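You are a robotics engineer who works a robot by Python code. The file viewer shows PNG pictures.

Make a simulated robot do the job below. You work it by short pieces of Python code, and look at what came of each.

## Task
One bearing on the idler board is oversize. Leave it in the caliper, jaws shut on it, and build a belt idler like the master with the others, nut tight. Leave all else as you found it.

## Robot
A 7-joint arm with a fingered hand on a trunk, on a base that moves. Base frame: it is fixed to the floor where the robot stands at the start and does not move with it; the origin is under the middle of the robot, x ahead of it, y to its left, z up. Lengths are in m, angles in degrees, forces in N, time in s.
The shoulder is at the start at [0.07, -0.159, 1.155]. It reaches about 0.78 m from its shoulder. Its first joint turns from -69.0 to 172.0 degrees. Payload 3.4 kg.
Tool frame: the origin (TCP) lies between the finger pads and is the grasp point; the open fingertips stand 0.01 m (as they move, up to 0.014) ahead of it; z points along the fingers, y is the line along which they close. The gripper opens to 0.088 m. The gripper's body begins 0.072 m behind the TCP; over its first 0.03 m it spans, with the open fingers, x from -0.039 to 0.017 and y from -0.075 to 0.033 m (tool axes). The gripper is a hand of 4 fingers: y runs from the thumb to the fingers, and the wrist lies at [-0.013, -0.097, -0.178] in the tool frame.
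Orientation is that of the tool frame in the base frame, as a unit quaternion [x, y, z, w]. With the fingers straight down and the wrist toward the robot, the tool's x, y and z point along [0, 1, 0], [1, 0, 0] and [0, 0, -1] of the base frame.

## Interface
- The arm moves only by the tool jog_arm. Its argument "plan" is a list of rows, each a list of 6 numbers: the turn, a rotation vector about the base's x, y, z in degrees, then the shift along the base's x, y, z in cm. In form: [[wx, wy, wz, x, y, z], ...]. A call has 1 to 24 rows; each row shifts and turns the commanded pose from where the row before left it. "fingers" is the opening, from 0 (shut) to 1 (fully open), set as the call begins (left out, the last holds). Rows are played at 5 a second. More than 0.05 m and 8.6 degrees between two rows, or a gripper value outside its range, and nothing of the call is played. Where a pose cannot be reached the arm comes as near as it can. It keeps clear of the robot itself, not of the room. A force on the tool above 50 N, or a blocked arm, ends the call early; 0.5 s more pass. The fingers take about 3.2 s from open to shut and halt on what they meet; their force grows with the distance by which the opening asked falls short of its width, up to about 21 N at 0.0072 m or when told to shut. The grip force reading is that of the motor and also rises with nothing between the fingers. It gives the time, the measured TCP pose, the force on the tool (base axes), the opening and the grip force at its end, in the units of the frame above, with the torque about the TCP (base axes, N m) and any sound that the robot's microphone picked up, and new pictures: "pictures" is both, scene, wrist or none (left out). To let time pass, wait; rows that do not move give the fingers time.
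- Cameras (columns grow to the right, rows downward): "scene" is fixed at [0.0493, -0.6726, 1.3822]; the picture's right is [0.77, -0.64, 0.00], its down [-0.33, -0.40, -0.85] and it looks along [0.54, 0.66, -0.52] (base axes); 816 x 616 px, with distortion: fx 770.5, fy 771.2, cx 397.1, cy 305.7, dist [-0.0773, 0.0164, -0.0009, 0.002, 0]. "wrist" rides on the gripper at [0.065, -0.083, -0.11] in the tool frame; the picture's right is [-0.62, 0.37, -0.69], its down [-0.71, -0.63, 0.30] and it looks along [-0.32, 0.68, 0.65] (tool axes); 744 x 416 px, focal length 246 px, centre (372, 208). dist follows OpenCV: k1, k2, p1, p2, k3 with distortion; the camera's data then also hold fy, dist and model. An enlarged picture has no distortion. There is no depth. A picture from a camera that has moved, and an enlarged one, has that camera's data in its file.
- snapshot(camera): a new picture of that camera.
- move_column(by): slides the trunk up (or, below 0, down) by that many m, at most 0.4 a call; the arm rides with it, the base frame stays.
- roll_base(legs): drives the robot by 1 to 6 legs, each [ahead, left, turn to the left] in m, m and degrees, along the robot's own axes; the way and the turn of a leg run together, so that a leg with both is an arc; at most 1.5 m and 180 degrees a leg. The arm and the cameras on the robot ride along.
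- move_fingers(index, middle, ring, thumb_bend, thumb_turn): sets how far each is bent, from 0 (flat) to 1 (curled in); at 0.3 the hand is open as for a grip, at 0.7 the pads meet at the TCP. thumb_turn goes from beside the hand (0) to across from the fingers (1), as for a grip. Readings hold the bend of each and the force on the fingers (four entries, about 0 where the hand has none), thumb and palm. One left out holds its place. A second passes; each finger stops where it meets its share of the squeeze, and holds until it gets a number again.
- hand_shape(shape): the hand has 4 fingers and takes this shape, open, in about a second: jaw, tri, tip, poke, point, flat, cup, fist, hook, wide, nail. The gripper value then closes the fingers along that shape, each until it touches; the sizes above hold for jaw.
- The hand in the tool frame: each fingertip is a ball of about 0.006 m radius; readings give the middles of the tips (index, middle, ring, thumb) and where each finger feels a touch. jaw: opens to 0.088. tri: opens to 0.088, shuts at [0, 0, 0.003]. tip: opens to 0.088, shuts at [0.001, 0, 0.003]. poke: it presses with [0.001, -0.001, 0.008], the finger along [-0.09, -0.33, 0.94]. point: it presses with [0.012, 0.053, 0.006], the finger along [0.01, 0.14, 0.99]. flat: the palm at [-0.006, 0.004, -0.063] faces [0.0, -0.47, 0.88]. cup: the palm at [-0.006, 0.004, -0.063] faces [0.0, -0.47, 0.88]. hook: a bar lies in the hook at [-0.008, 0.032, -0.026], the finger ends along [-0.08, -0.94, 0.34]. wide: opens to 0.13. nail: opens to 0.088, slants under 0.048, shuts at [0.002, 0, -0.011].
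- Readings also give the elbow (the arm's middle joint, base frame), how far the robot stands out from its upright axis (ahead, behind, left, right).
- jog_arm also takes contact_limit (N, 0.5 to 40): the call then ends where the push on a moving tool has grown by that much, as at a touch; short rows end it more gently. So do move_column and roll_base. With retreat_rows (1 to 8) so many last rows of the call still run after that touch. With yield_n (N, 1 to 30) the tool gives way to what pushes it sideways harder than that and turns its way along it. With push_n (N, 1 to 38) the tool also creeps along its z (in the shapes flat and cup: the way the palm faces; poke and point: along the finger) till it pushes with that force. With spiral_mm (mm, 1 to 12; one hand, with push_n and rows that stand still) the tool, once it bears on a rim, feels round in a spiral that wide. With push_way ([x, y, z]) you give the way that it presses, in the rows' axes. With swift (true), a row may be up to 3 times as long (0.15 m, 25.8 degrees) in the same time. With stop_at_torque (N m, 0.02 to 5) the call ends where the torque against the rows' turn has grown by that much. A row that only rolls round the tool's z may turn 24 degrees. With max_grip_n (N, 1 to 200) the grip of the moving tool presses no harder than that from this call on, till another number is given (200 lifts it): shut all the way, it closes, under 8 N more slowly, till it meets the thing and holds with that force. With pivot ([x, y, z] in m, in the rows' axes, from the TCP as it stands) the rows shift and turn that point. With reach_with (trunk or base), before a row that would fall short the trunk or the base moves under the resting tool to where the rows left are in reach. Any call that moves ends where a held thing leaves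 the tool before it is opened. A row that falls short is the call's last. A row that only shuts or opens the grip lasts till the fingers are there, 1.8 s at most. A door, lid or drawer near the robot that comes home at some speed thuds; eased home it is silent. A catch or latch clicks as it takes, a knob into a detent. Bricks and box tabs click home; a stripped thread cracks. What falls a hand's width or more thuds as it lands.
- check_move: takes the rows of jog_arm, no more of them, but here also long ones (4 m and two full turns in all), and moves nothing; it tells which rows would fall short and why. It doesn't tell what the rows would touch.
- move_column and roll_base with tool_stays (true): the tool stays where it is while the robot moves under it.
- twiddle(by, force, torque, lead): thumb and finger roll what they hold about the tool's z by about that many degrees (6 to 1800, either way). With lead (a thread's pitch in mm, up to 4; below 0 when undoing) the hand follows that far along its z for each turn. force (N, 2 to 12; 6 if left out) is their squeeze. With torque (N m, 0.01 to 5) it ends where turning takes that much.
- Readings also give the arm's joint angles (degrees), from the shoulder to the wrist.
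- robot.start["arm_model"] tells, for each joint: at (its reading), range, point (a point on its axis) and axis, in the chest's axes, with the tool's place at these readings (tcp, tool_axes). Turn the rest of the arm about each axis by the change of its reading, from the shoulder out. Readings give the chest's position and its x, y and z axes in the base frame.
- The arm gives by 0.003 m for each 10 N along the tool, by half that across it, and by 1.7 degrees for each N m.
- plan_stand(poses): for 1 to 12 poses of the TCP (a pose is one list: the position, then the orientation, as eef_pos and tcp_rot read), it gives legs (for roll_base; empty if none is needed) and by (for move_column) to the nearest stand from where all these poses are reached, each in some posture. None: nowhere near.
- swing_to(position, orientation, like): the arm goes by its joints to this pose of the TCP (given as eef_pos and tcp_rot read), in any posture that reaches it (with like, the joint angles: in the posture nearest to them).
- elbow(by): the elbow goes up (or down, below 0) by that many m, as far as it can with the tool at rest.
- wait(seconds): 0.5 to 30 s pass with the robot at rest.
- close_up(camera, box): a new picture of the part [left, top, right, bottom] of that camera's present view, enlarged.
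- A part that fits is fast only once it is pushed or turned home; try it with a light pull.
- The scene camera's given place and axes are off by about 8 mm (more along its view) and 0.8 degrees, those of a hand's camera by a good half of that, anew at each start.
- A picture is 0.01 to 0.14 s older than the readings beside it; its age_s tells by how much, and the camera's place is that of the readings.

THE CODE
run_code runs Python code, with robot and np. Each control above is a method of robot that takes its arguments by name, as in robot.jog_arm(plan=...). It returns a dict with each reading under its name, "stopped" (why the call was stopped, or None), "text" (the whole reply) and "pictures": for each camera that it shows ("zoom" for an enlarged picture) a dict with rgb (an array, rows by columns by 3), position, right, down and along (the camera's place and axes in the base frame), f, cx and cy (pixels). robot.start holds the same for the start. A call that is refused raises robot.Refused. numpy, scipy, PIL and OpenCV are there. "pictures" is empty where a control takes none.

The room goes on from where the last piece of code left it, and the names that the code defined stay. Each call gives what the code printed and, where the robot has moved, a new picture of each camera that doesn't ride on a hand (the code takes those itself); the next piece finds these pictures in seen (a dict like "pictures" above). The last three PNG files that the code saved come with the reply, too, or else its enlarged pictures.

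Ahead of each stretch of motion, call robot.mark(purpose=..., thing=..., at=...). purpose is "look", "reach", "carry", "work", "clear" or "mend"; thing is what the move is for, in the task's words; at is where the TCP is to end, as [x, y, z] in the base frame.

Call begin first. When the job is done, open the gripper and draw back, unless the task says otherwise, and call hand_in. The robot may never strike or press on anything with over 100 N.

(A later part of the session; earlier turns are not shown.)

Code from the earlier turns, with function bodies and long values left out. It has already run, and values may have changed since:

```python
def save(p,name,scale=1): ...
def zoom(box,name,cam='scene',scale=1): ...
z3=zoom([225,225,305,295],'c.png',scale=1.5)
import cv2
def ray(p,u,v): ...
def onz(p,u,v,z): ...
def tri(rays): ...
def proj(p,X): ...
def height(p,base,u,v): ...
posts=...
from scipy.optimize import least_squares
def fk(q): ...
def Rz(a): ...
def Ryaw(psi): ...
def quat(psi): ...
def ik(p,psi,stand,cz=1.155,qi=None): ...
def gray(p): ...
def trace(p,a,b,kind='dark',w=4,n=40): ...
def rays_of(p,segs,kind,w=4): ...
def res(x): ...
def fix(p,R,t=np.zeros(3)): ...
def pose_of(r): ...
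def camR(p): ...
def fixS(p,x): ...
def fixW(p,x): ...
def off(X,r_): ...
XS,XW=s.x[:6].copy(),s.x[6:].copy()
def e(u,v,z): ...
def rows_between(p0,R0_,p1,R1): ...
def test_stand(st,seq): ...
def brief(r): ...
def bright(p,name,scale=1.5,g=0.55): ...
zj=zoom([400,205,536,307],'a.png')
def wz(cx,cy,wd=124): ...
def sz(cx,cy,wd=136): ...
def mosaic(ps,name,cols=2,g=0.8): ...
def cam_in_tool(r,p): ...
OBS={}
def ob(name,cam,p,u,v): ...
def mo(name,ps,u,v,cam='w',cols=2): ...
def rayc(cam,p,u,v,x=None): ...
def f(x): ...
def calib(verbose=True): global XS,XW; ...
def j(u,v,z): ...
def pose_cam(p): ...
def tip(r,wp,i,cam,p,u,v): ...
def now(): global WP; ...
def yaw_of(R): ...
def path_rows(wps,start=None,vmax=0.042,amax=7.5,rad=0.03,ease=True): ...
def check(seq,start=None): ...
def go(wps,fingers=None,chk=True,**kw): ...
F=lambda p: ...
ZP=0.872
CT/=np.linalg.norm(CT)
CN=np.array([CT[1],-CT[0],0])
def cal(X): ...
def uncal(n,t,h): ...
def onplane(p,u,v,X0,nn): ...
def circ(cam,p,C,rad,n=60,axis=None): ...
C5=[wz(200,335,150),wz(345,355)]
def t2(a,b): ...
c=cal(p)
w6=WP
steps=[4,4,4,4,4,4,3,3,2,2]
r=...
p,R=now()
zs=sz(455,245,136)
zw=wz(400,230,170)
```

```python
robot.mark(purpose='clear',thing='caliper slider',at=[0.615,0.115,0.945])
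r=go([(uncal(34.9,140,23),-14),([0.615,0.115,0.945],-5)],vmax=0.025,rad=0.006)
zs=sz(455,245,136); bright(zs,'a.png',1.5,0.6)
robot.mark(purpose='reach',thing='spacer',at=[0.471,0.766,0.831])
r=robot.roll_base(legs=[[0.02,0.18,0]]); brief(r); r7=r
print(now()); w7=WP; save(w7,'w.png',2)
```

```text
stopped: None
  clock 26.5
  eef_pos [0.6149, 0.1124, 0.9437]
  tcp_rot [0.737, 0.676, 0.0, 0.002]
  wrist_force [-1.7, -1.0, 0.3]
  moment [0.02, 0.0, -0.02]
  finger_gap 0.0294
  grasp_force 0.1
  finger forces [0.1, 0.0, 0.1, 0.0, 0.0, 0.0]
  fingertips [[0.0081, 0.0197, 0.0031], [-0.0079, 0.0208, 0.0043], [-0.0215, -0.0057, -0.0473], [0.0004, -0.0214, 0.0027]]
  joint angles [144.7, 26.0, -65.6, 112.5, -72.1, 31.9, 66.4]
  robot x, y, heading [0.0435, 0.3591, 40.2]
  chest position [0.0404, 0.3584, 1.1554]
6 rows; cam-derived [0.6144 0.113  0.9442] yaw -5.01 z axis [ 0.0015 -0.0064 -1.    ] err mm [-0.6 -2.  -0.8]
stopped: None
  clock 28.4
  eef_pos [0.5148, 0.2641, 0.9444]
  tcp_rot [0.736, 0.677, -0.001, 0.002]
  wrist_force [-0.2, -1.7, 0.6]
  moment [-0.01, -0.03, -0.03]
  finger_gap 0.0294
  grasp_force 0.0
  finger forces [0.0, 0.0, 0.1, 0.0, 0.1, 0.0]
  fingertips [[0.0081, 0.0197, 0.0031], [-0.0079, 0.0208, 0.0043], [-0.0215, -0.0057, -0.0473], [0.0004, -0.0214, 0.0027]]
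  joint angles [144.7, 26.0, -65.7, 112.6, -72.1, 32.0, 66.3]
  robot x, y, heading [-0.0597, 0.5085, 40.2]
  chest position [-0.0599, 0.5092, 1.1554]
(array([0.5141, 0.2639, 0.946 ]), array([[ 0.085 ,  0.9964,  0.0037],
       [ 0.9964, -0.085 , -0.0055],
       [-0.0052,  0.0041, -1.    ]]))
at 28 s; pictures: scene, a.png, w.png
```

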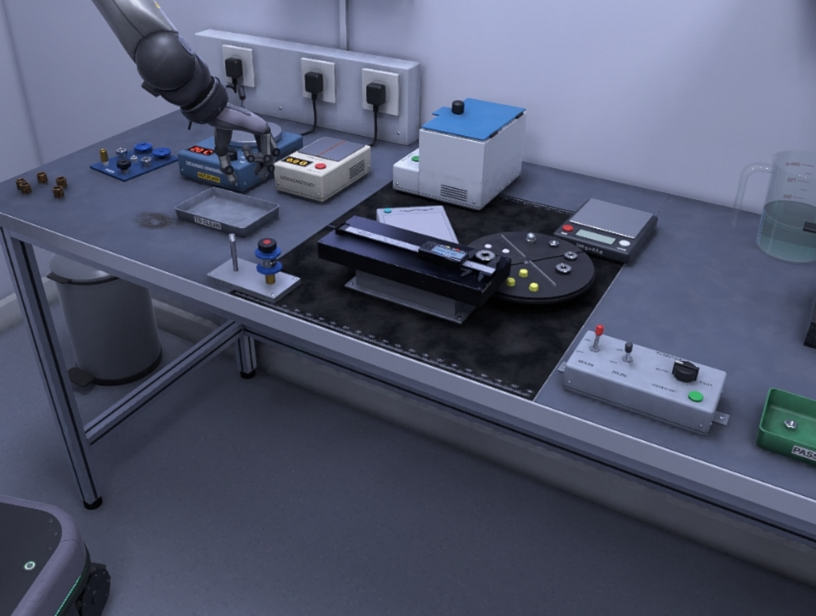

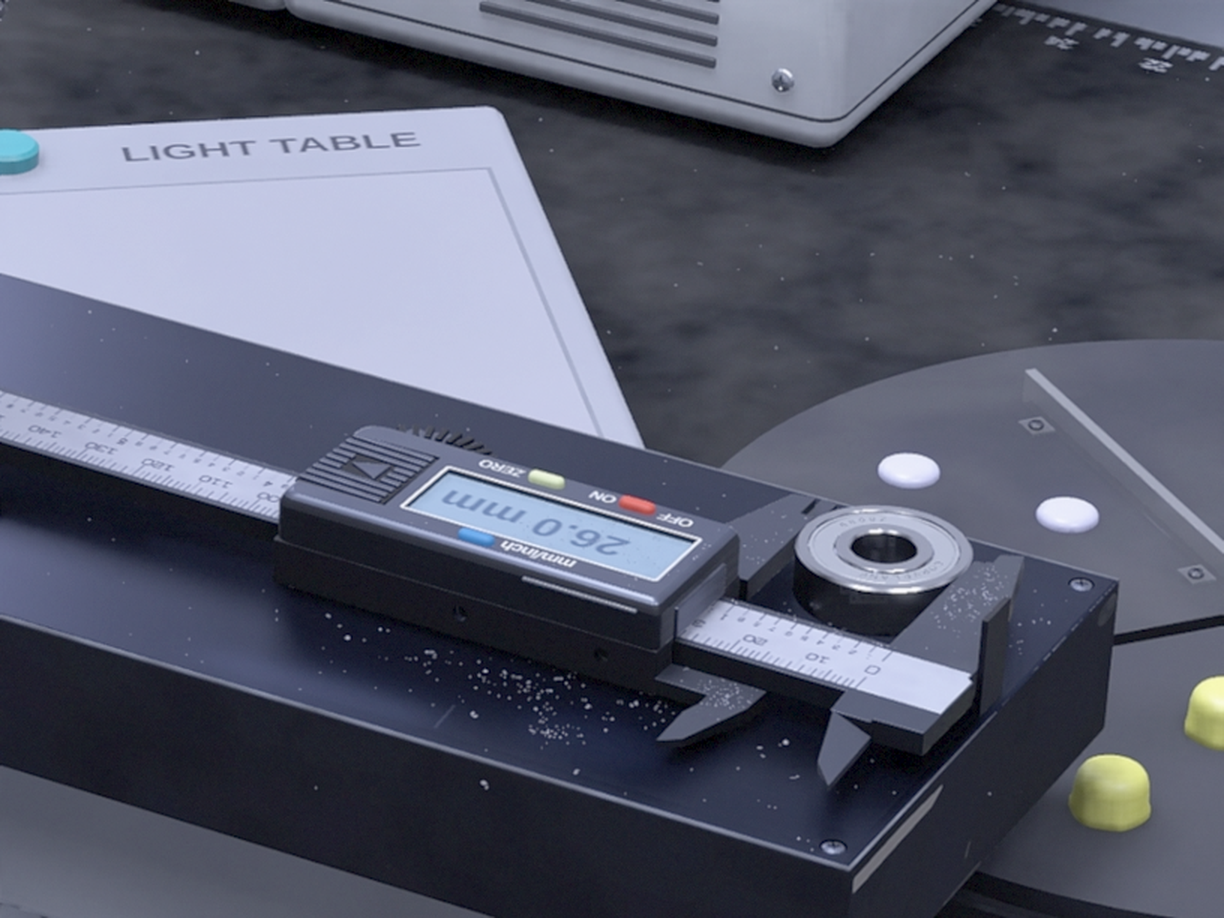

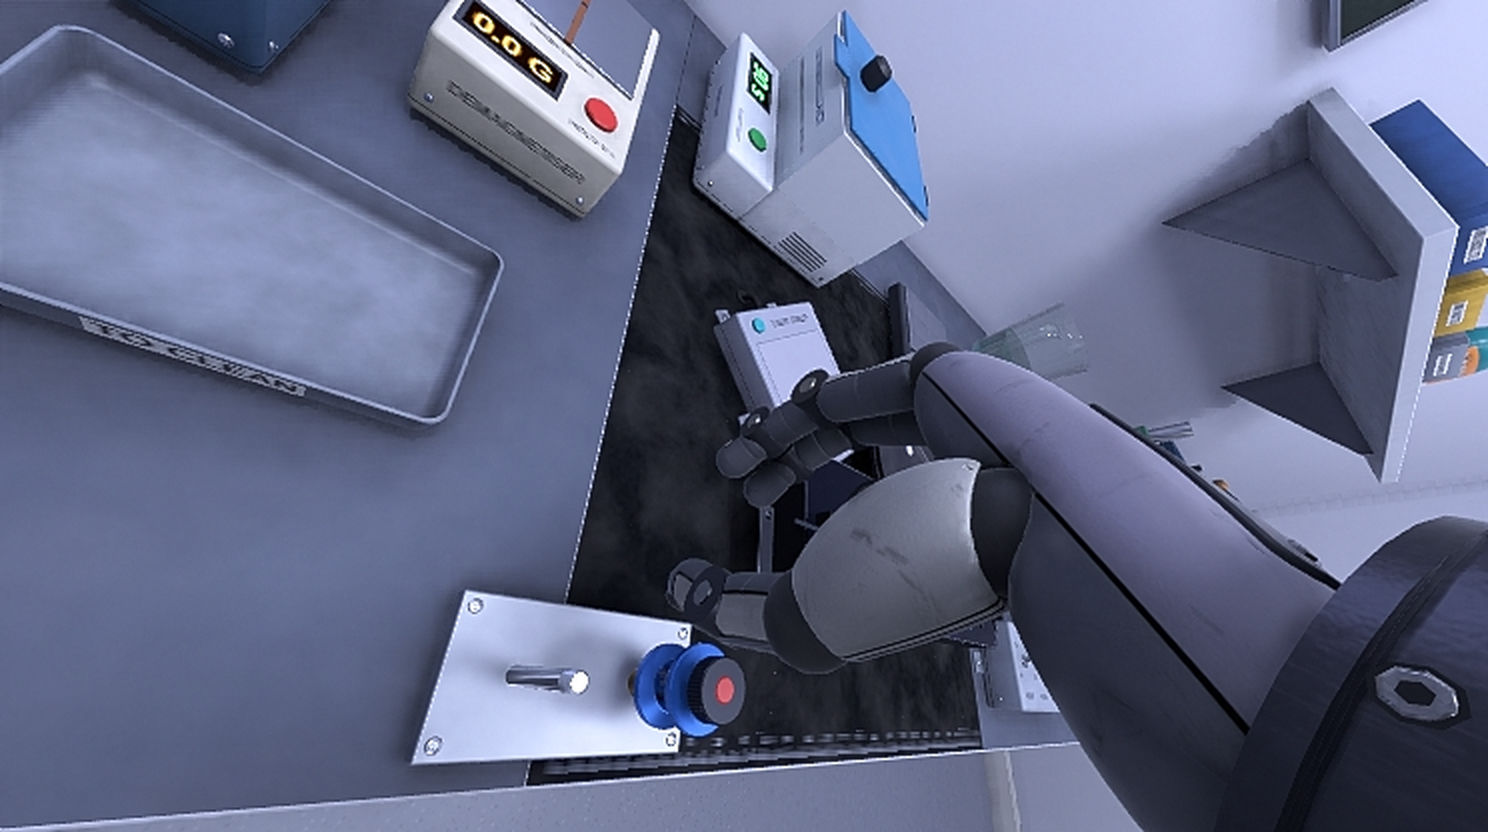

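```python
D7=[wz(265,340),wz(335,342),wz(255,75),wz(390,160)]
mosaic(D7,'a.png',g=0.7)
zz=robot.close_up(camera='scene',box=[240,232,296,290])['pictures']['zoom']; bright(zz,'b.png',1.5,0.5)
```

```text
at 28 s; pictures: a.png, b.png
```

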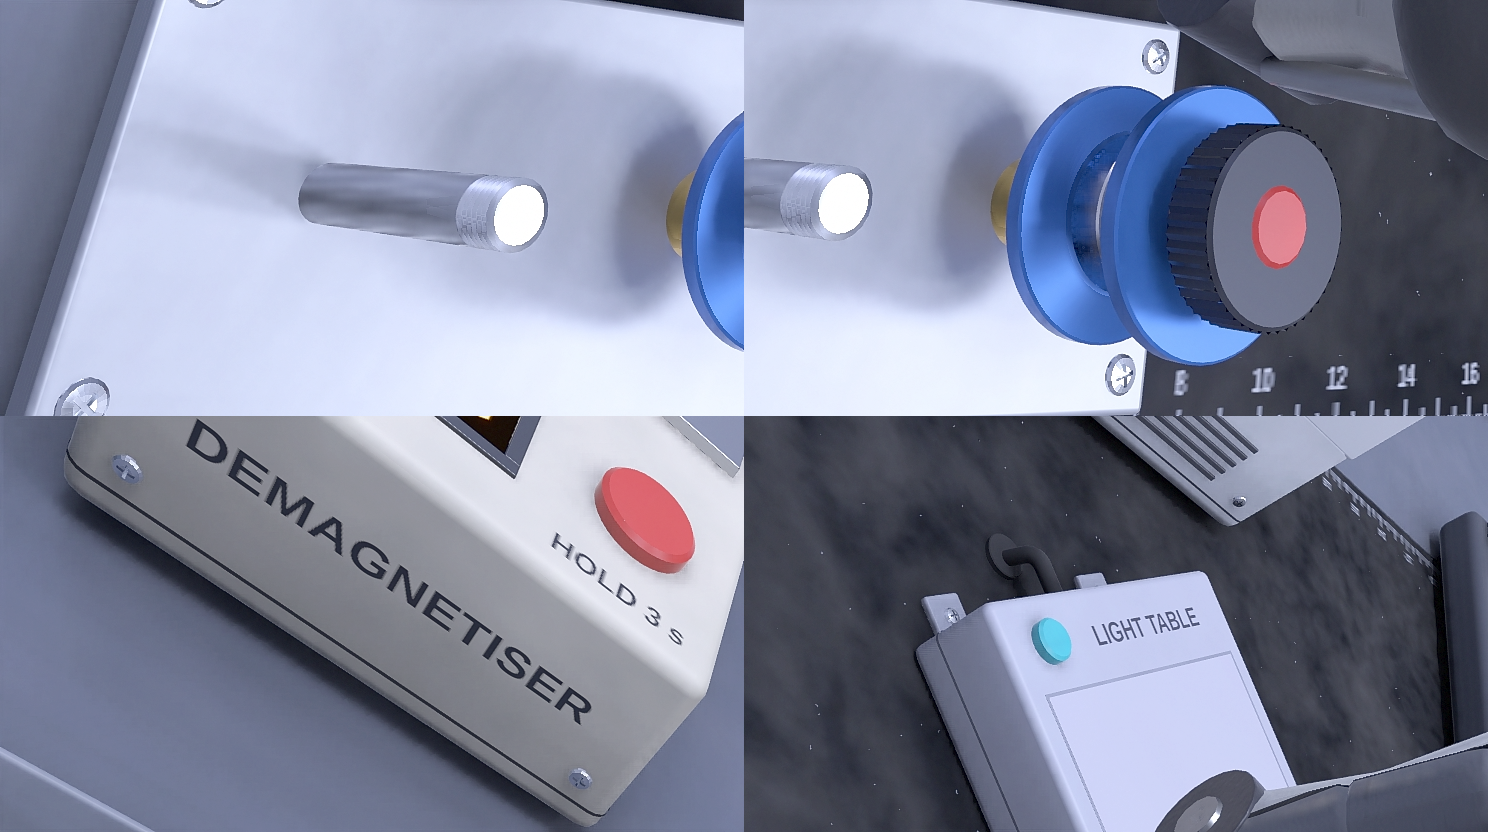

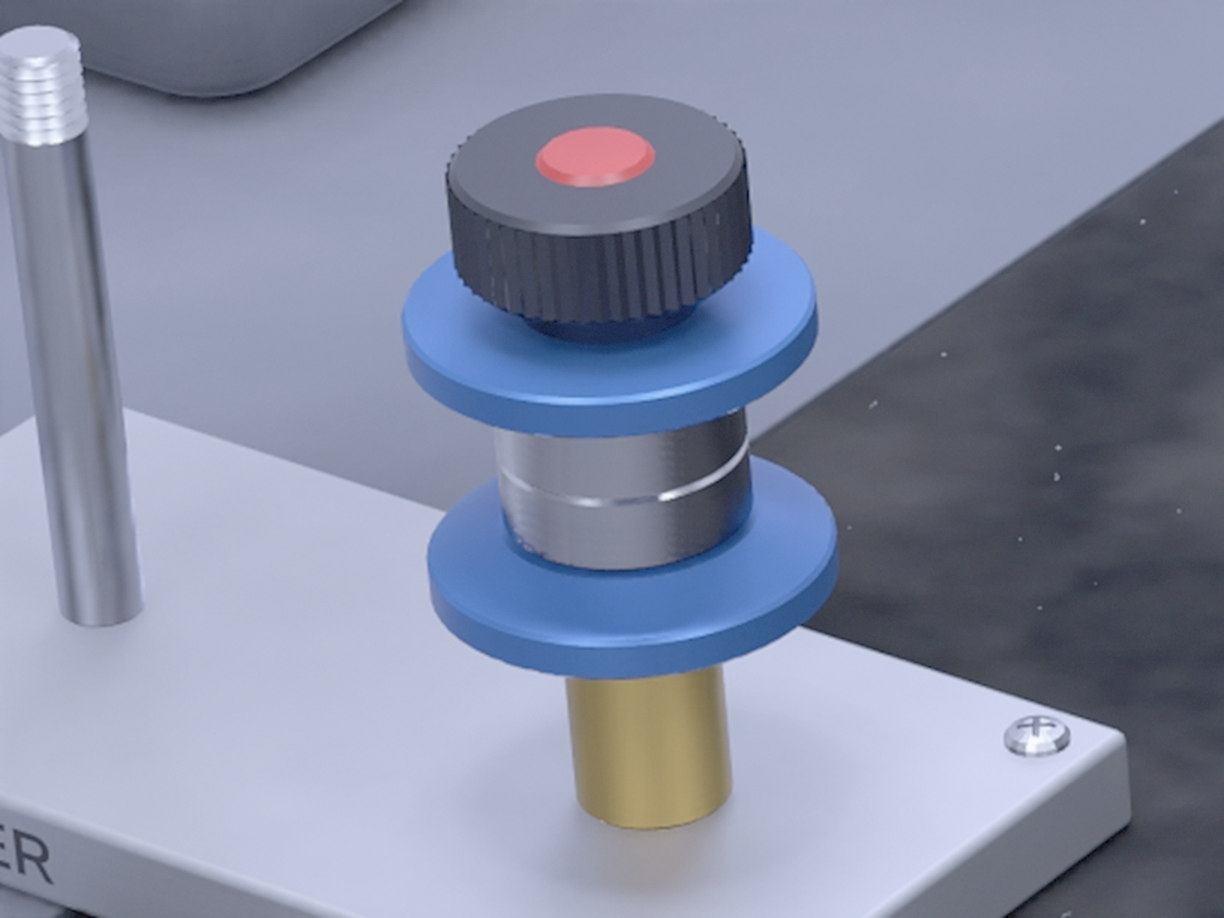

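```python
mo('stud',D7,519.5,215); ob('stud','s',z3,174/1.5,128.5/1.5)
mo('mtop',D7,1281.5,227.5); ob('mtop','s',z3,638/1.5,218/1.5)
mo('ms1',D7,1157,56); ob('ms1','s',z3,1004/1.5,697/1.5)
mo('dscr1',D7,127,472); mo('dscr2',D7,580,780); mo('teal',D7,1054,639); mo('lt',D7,1047,696)
ob('stip','s',zj,802/2,486/2)
XS_old,XW_old=XS.copy(),XW.copy()
for k in ('stud','mtop','ms1','dscr1','teal'): print(k,tri([rayc(*a) for a in OBS[k]]))
calib()
PART={k:tri([rayc(*a) for a in OBS[k]])[0] for k in posts}; STUD=tri([rayc(*a) for a in OBS['stud']])[0]
F=lambda p:fixS(p,XS)
print('\nstud',STUD,'base',height(F(z3),STUD,228/1.5,593/1.5),'thread end',height(F(z3),STUD,183/1.5,195/1.5))
for k,a in [('spacer',35),('f1',35),('b1',35),('b2',30),('f2',30),('nut',30)]:
    X=PART[k];print(k,check([([X[0],X[1]-0.05,0.90],a),([X[0],X[1],0.87],a),([X[0],X[1],0.82],a),([X[0],X[1],0.88],a),([0.49,0.55,0.91],22),([STUD[0],STUD[1],0.90],8),([STUD[0],STUD[1],0.83],8)]).split('\n')[0])
```

```text
stud (array([0.473 , 0.2467, 0.8703]), [np.float64(0.0005545149361827045), np.float64(0.0005545149361826582)])
mtop (array([0.4961, 0.1874, 0.8769]), [np.float64(0.0005214316476113099), np.float64(0.0005214316476115922)])
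ms1 (array([0.5282, 0.1744, 0.8128]), [np.float64(0.0005903675438528777), np.float64(0.000590367543852663)])
dscr1 (array([0.6714, 0.4562, 0.8209]), [np.float64(0.0007961390398485702), np.float64(0.000458233590023395), np.float64(0.0007074140517330903)])
teal (array([0.7421, 0.2327, 0.8343]), [np.float64(0.0005800294128075397), np.float64(0.000442652935636733), np.float64(0.0007007860894442814)])
[-1.5166  0.6705  0.8382] [-0.0009  0.0219 -0.0051] [-0.1586 -0.2656 -0.1076] [-0.0003 -0.0042  0.0047] cost 30.447791549752274
p0 [ 0.6114 -0.2095  0.7943] [0.32 0.32]
p1 [ 0.656  -0.224   0.8092] [0.01 0.01]
p2 [ 0.6135 -0.1975  0.7937] [0.49 0.49]
p3 [ 0.7974 -0.4299  0.8085] [0.51 0.51]
dot [0.7869 0.4547 0.8604] [0.17 0.17]
dscr1 [0.6708 0.4557 0.8212] [0.44 0.29 0.4 ]
dscr2 [0.7017 0.3754 0.8211] [0.27 0.34 0.36]
dc1 [0.8113 0.5108 0.8604] [0.4 0.4]
dc2 [0.8433 0.4295 0.8598] [0.04 0.04]
wscr [0.9864 0.5101 0.8266] [0.15 0.15]
calscr [0.6399 0.1789 0.8733] [0.08 0.08]
teal [0.7412 0.232  0.8345] [0.21 0.18 0.29]
lt [0.7262 0.2252 0.832 ] [0.21 0.44 0.5 ]
red [0.9338 0.0201 0.8287] [0.03 0.03]
tscr [0.812  0.0441 0.834 ] [0.06 0.06]
spacer [0.4716 0.7665 0.8378] [0.17 0.17]
nut [0.487  0.7067 0.8298] [0.15 0.15]
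b1 [0.5122 0.7839 0.8228] [0.22 0.22]
big [0.5222 0.7468 0.8236] [0.12 0.37 0.3 ]
b2 [0.5319 0.7095 0.8221] [0.31 0.31]
f1 [0.5572 0.7852 0.8228] [0.12 0.12]
f2 [0.5718 0.7284 0.8228] [0.18 0.18]
stud [0.4725 0.2466 0.8704] [0.24 0.24]
mtop [0.4955 0.1871 0.8771] [0.24 0.24]
ms1 [0.5275 0.1741 0.813 ] [0.23 0.23]
w [0.2 0.2 0.1]; s [0.1 0.3 0.2]; w [0.6 0.3 0.5]; s [0.7 0.1 0.8]; w [-0.1  0.5 -0.5]; s [-0.3  0.6 -0. ]; w [ 0.9 -0.2  0.4]; s [-0.  -0.3 -0.2]; w [-0.2 -0.4  0. ]; w [0.4 0.2 0.3]; s [ 0.7 -0.4  0.2]; s [0.2 0.2 0.8]; s [ 0.6 -0.5 -0.3]; s [ 0.2 -0.1  0. ]; w [ 0.3 -0.1  0.2]; w [-0.2 -0.7 -0.3]; w [-0.9  0.4 -0.7]; s [ 0.3 -0.1 -0. ]; s [-0.4  0.2  0.2]; s [-0.5 -0.3 -1.2]; s [ 0.1 -0.4 -1. ]; 
stud [0.4725 0.2466 0.8704] base [0.472  0.2469 0.8124] thread end [0.4724 0.2467 0.8622]
spacer every row is in reach
f1 every row is in reach
b1 every row is in reach
b2 every row is in reach
f2 every row is in reach
nut every row is in reach
at 28 s; pictures: scene
```

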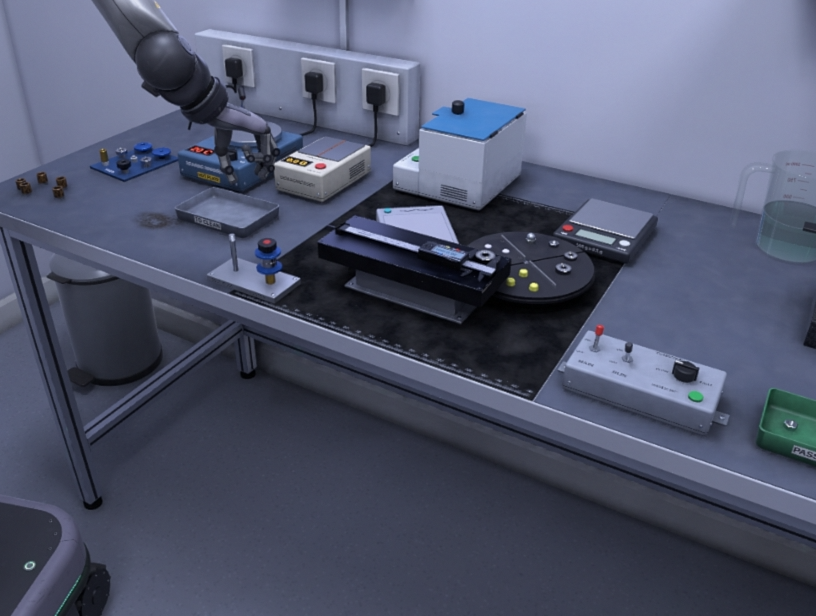

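```python
def ydir(a): return np.array([np.cos(np.radians(a)),np.sin(np.radians(a)),0])
G=PART['spacer']-0.0012*ydir(35); G[2]=0.831
robot.mark(purpose='reach',thing='spacer',at=G.tolist())
r=go([([0.485,0.55,0.925],22),([G[0],G[1],0.882],35),(G,35)],vmax=0.045,rad=[0.08,0.025]); r8=r; w8=WP
zs=sz(125,140); zw=wz(365,262,150); mosaic([zs,zw],'a.png')
print(proj(fixW(zw,XW),PART['spacer']))
```

```text
stopped: None
  clock 32.9
  eef_pos [0.4716, 0.7642, 0.8297]
  tcp_rot [0.463, 0.886, -0.002, 0.0]
  wrist_force [0.2, -0.5, -0.4]
  moment [0.01, 0.0, -0.01]
  finger_gap 0.0294
  grasp_force 0.1
  finger forces [0.0, 0.0, 0.0, 0.0, 0.0, 0.0]
  fingertips [[0.0081, 0.0197, 0.0031], [-0.0079, 0.0208, 0.0043], [-0.0215, -0.0057, -0.0473], [0.0004, -0.0214, 0.0027]]
  joint angles [116.9, -16.5, -13.5, 95.1, -29.0, 15.4, 50.6]
  robot x, y, heading [-0.0598, 0.5086, 40.2]
  chest position [-0.0593, 0.5102, 1.1547]
16 rows; cam-derived [0.4719 0.7637 0.8311] yaw 34.7 z axis [ 0.0001 -0.0042 -1.    ] err mm [ 1.3 -2.1  0.1]
[401.9354 175.472 ]
at 33 s; pictures: scene, a.png
```

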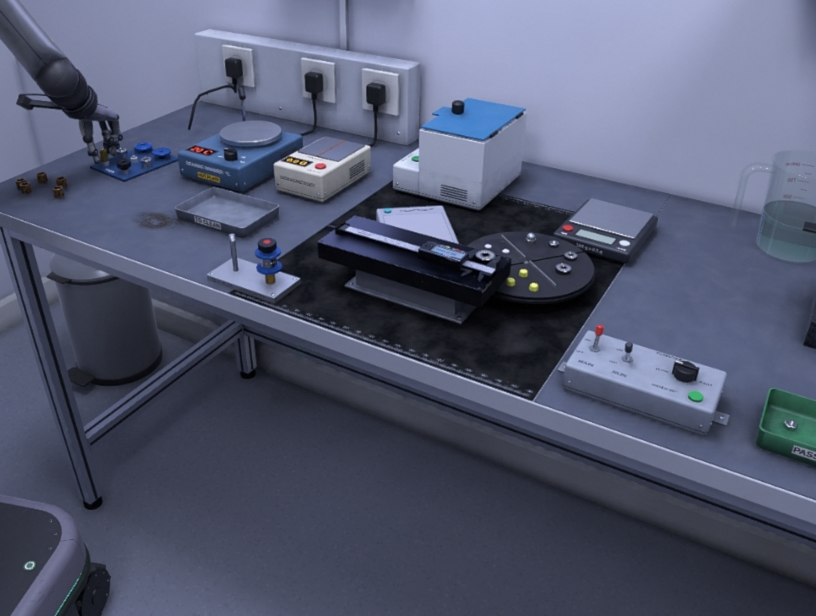

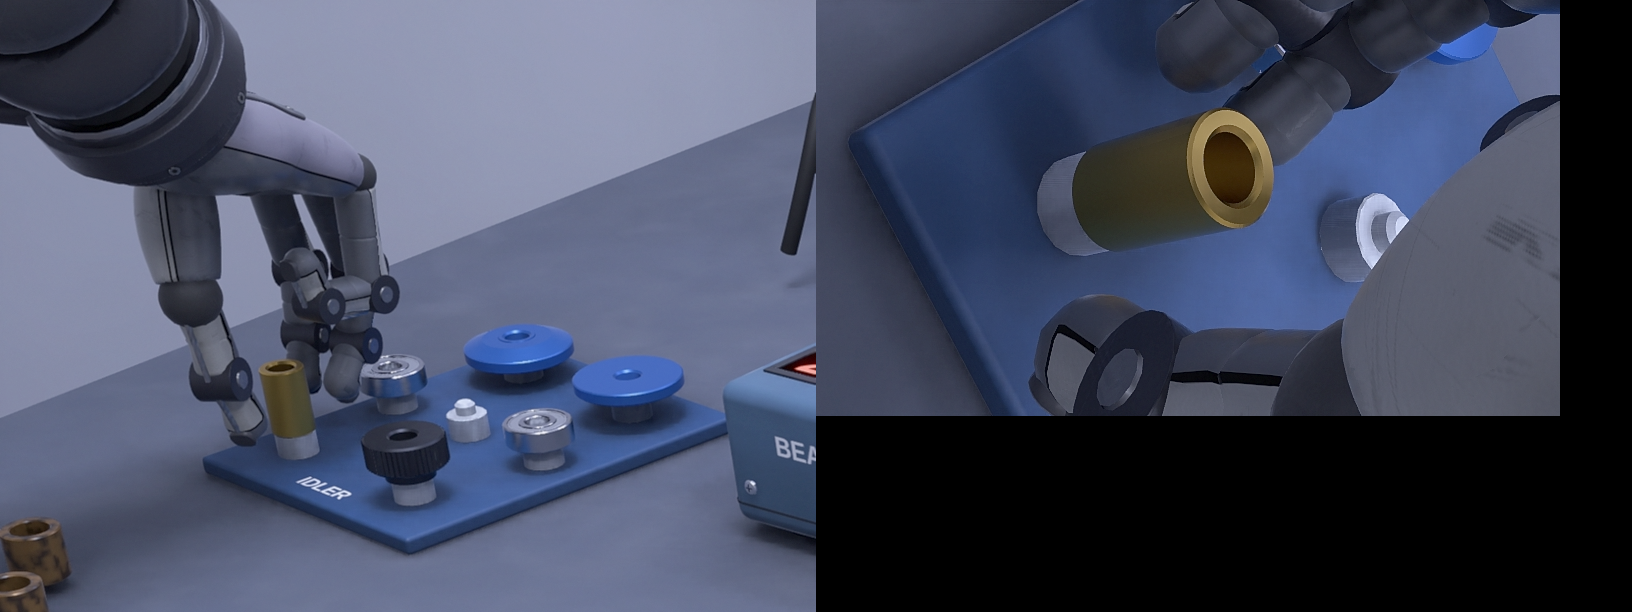

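```python
def hand_off(r,wp,wobs,stips,prior=0.002):
    """true hand position minus the camera-derived one, from known points in the wrist view and fingertips in the scene view"""
    P,R=pose_cam(wp)
    def g(d):
        o=list(d/prior)
        for X,p,u,v in wobs: o+=list(off(X-d,rayc('w',p,u,v))/0.0003)
        for i,p,u,v in stips: o+=list(off(P+d+R@np.array(r['fingertips'][i]),rayc('s',p,u,v))/0.0007)
        return np.array(o)
    s=least_squares(g,np.zeros(3),x_scale=0.001);print('offset mm',(s.x*1000).round(2),'res',s.fun.round(1));return s.x
d=hand_off(r8,w8,[(PART['spacer'],zw,415,169)],[(3,zs,246,422),(1,zs,343,382)])
P,R=pose_cam(w8);print('spacer top in tool',R.T@(PART['spacer']-d-P)*1000)
def overlay(cam,p,circs,name=None,scale=2,g=0.7):
    im=cv2.resize(((np.asarray(p['rgb'])/255.)**g*255).astype(np.uint8),None,fx=scale,fy=scale,interpolation=cv2.INTER_CUBIC)
    for c in circs:
        pts=circ(cam,p,c[0],c[1],n=48,axis=c[2] if len(c)>2 else None)*scale-0.5
        for q in pts: cv2.circle(im,(int(round(q[0])),int(round(q[1]))),1,(255,0,0),-1)
    if name: save({'rgb':im},name)
    return {'rgb':im}
Z=np.array([0,0,1.])
overlay('w',zw,[(PART['spacer']-d-0.0005*Z,0.007),(PART['spacer']-d-0.0215*Z,0.007),(PART['big']-d-0.008*Z,0.007)],'a.png');
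```

```text
offset mm [-1.99 -0.16 -0.21] res [-1.  -0.1 -0.1 -0.3 -0.1 -0.3 -0.7  0.2  0.1  0.4 -0.4 -0.6]
spacer top in tool [ 1.4706  3.0236 -6.8948]
at 33 s; pictures: a.png
```

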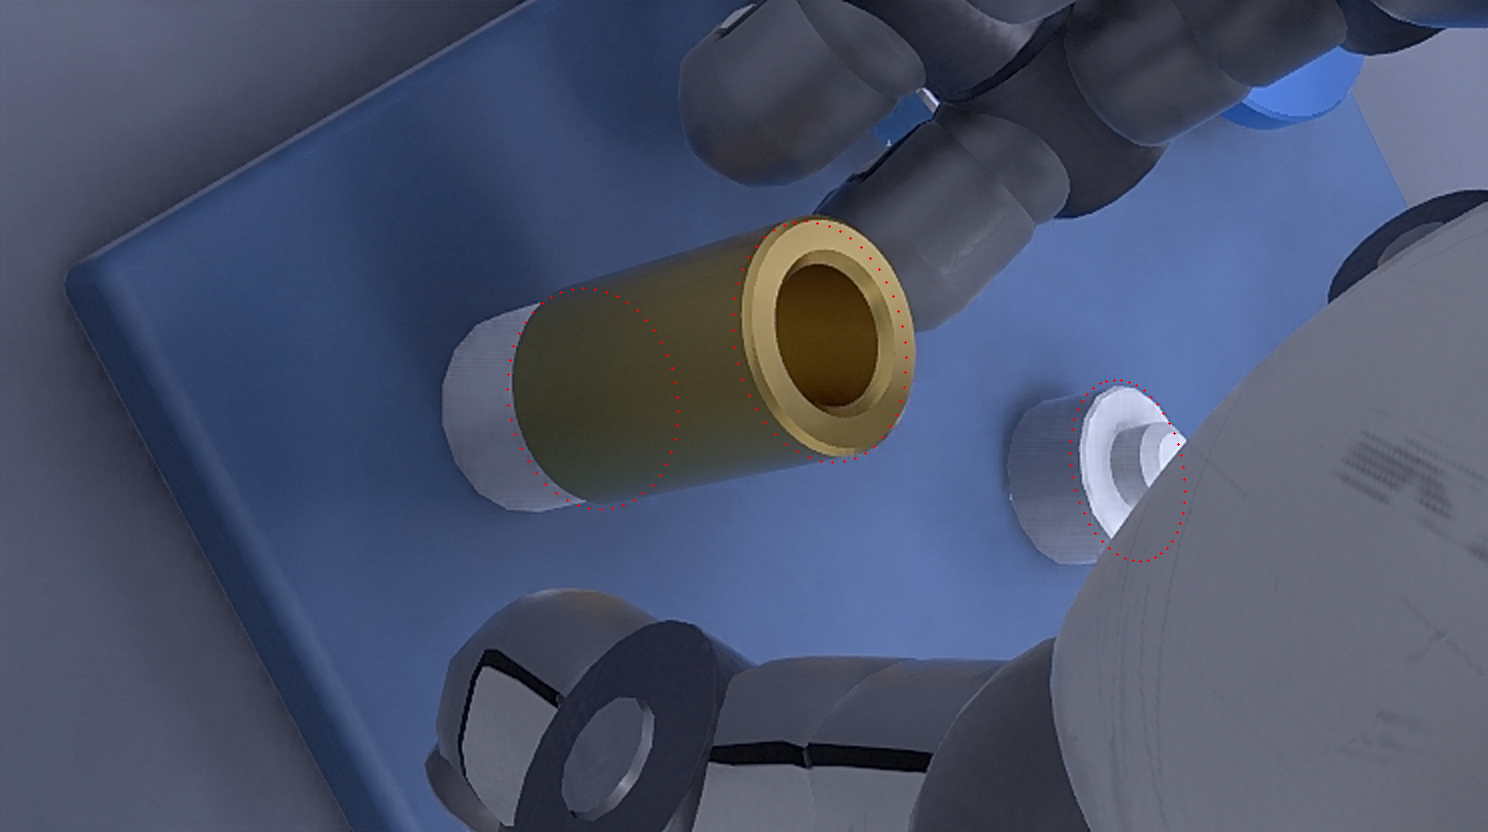

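```python
r=robot.jog_arm(plan=[[0,0,0,0.08,0.2,0],[0]*6],fingers=0,max_grip_n=8); print(r['text']); r9=r
print(now()); w9=WP
zs=sz(125,140); zw=wz(365,262,150); mosaic([zs,zw],'a.png')
```

```text
clock: 33.9
eef_pos: [0.4724, 0.7674, 0.8294]
tcp_rot: [0.463, 0.886, -0.002, 0.0]
wrist_force: [0.6, -0.3, 0.2]
moment: [0.0, -0.03, 0.0]
finger_gap: 0.008
grasp_force: 0.1
shape: tri
bend: [0.66, 0.67, 0.95, 0.64, 1.0]
finger forces: [0.6, 1.4, 0.1, 0.1, 1.0, 0.0]
fingertips: [[0.0088, 0.0092, 0.0035], [-0.0073, 0.0089, 0.004], [-0.0215, -0.0057, -0.0473], [0.0, -0.013, 0.0021]]
touch: [[0.0035, 0.0052, 0.0043], [-0.0046, 0.0046, 0.0042], -, [0.0009, -0.0068, 0.0027]]
joint angles: [116.8, -16.3, -13.3, 94.4, -29.1, 14.9, 50.6]
elbow: [0.2436, 0.6525, 1.2507]
joints allow a turn about the tool's z of: [10.0, -110.0]
trunk travel left (down, up): [-0.778, 0.062]
robot x, y, heading: [-0.0598, 0.5086, 40.2]
stands out: [0.614, 0.248, 0.255, 0.254]
chest position: [-0.0591, 0.5102, 1.1547]
chest axes: [[0.7643, 0.6448, -0.001], [-0.6448, 0.7643, 0.0007], [0.0012, 0.0001, 1.0]]
(array([0.4733, 0.7667, 0.8305]), array([[-0.5687,  0.8225,  0.0012],
       [ 0.8225,  0.5687, -0.0046],
       [-0.0044, -0.0016, -1.    ]]))
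at 34 s; pictures: scene, a.png
```

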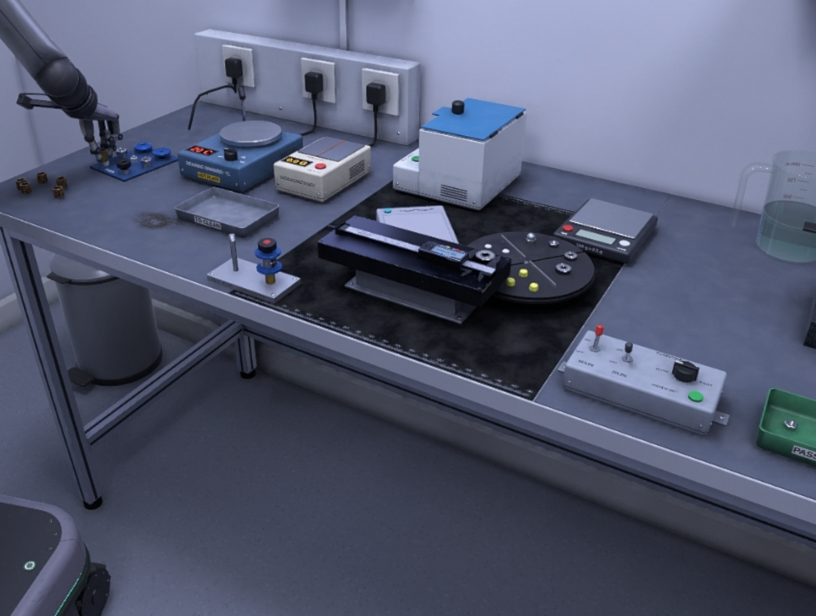

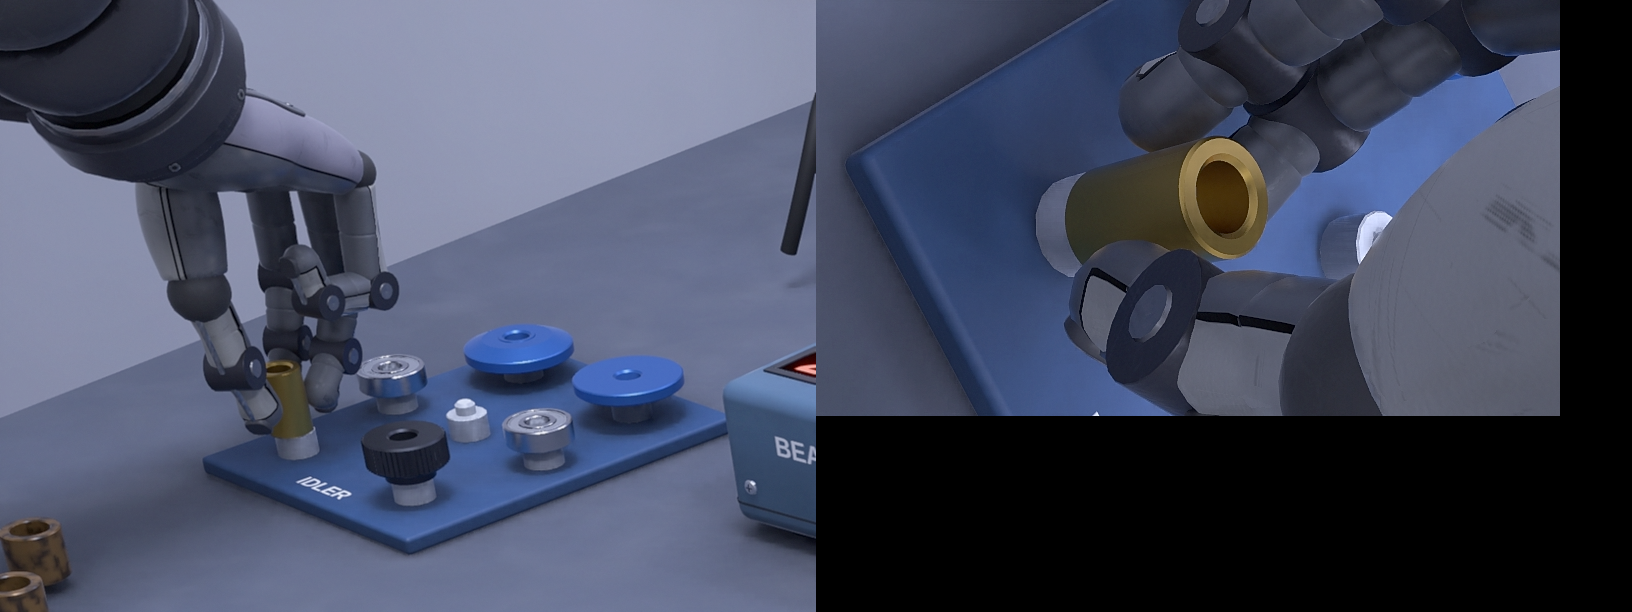

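```python
r=robot.jog_arm(plan=[[0]*6]); print(r['text']); r9=r
print(now()); w9=WP
zs=sz(125,140); zw=wz(365,262,150); mosaic([zs,zw],'a.png')
```

```text
clock: 34.7
eef_pos: [0.4717, 0.7662, 0.829]
tcp_rot: [0.463, 0.886, -0.002, 0.0]
wrist_force: [0.7, -0.8, 0.3]
mean force: [0.67, -0.03, 0.27]
moment: [-0.04, -0.01, -0.01]
finger_gap: 0.0074
grasp_force: 5.7
shape: tri
bend: [0.67, 0.69, 0.98, 0.64, 1.0]
finger forces: [2.5, 3.3, 0.0, 0.0, 4.9, 0.0]
fingertips: [[0.0088, 0.0092, 0.0035], [-0.0084, 0.0071, 0.0033], [-0.0224, -0.0057, -0.0504], [-0.0004, -0.0122, 0.0021]]
touch: [[0.0048, 0.0051, 0.0038], [-0.0039, 0.0055, 0.0038], -, [-0.0001, -0.0071, 0.0019]]
joint angles: [116.7, -16.4, -13.3, 94.4, -29.0, 14.9, 50.6]
elbow: [0.2436, 0.6525, 1.2507]
joints allow a turn about the tool's z of: [10.0, -110.0]
trunk travel left (down, up): [-0.778, 0.062]
robot x, y, heading: [-0.0598, 0.5086, 40.2]
stands out: [0.613, 0.248, 0.255, 0.254]
chest position: [-0.0592, 0.5102, 1.1547]
chest axes: [[0.7643, 0.6448, -0.0009], [-0.6448, 0.7643, 0.0007], [0.0011, 0.0, 1.0]]
(array([0.4721, 0.7669, 0.8288]), array([[-0.5699,  0.8217,  0.0001],
       [ 0.8217,  0.5699, -0.0042],
       [-0.0035, -0.0023, -1.    ]]))
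at 35 s; pictures: scene, a.png
```

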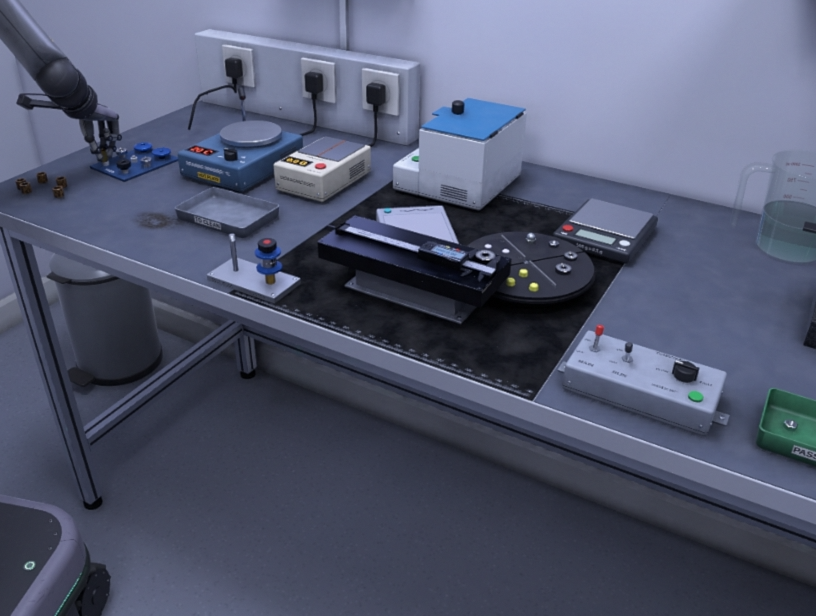

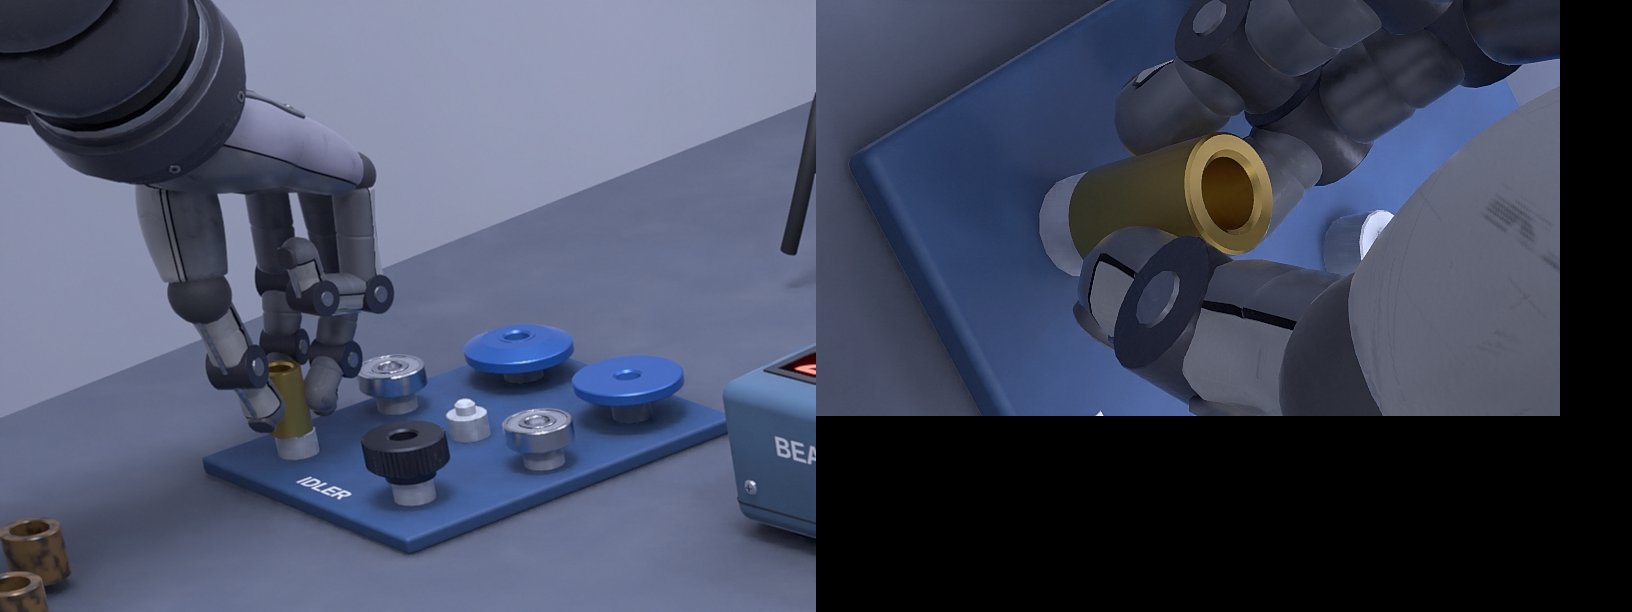

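```python
zw_sp=zw
robot.mark(purpose='carry',thing='spacer',at=[float(STUD[0]),float(STUD[1]),0.828])
p,R=now()
H=np.array([STUD[0]+0.0005,STUD[1],0.891])
r=go([([p[0],p[1],0.885],35),([0.49,0.52,0.92],22),([H[0],H[1],0.92],8),(H,8)],vmax=0.043,rad=[0.025,0.08,0.02]); r10=r;w10=WP
def look_stud(name='a.png',cy=228):
    global zs,zw
    zs=robot.close_up(camera='scene',box=[198,cy-25,266,cy+26])['pictures']['zoom']; zw=wz(355,262,124)
    bright(zs,'a.png',1.5,0.7);bright(zw,'b.png',2,0.7)
look_stud()
```

```text
stopped: None
  clock 39.1
  eef_pos [0.4726, 0.2481, 0.8906]
  tcp_rot [0.654, 0.757, 0.0, -0.004]
  wrist_force [-0.5, 0.5, -0.6]
  moment [-0.01, 0.01, 0.02]
  finger_gap 0.007
  grasp_force 5.0
  finger forces [3.3, 3.8, 0.1, 0.1, 5.5, 0.0]
  fingertips [[0.0077, 0.0079, 0.0029], [-0.0076, 0.0067, 0.0041], [-0.0211, -0.0042, -0.055], [-0.0004, -0.0122, 0.0021]]
  joint angles [147.8, 38.9, -68.7, 113.0, -72.7, 40.5, 44.1]
  robot x, y, heading [-0.0598, 0.5086, 40.2]
  chest position [-0.0594, 0.5082, 1.1547]
17 rows; cam-derived [0.471  0.2473 0.8908] yaw 8.21 z axis [-0.0034  0.0041 -1.    ] err mm [-2.1  0.7 -0.2]
at 39 s; pictures: scene, a.png, b.png
```

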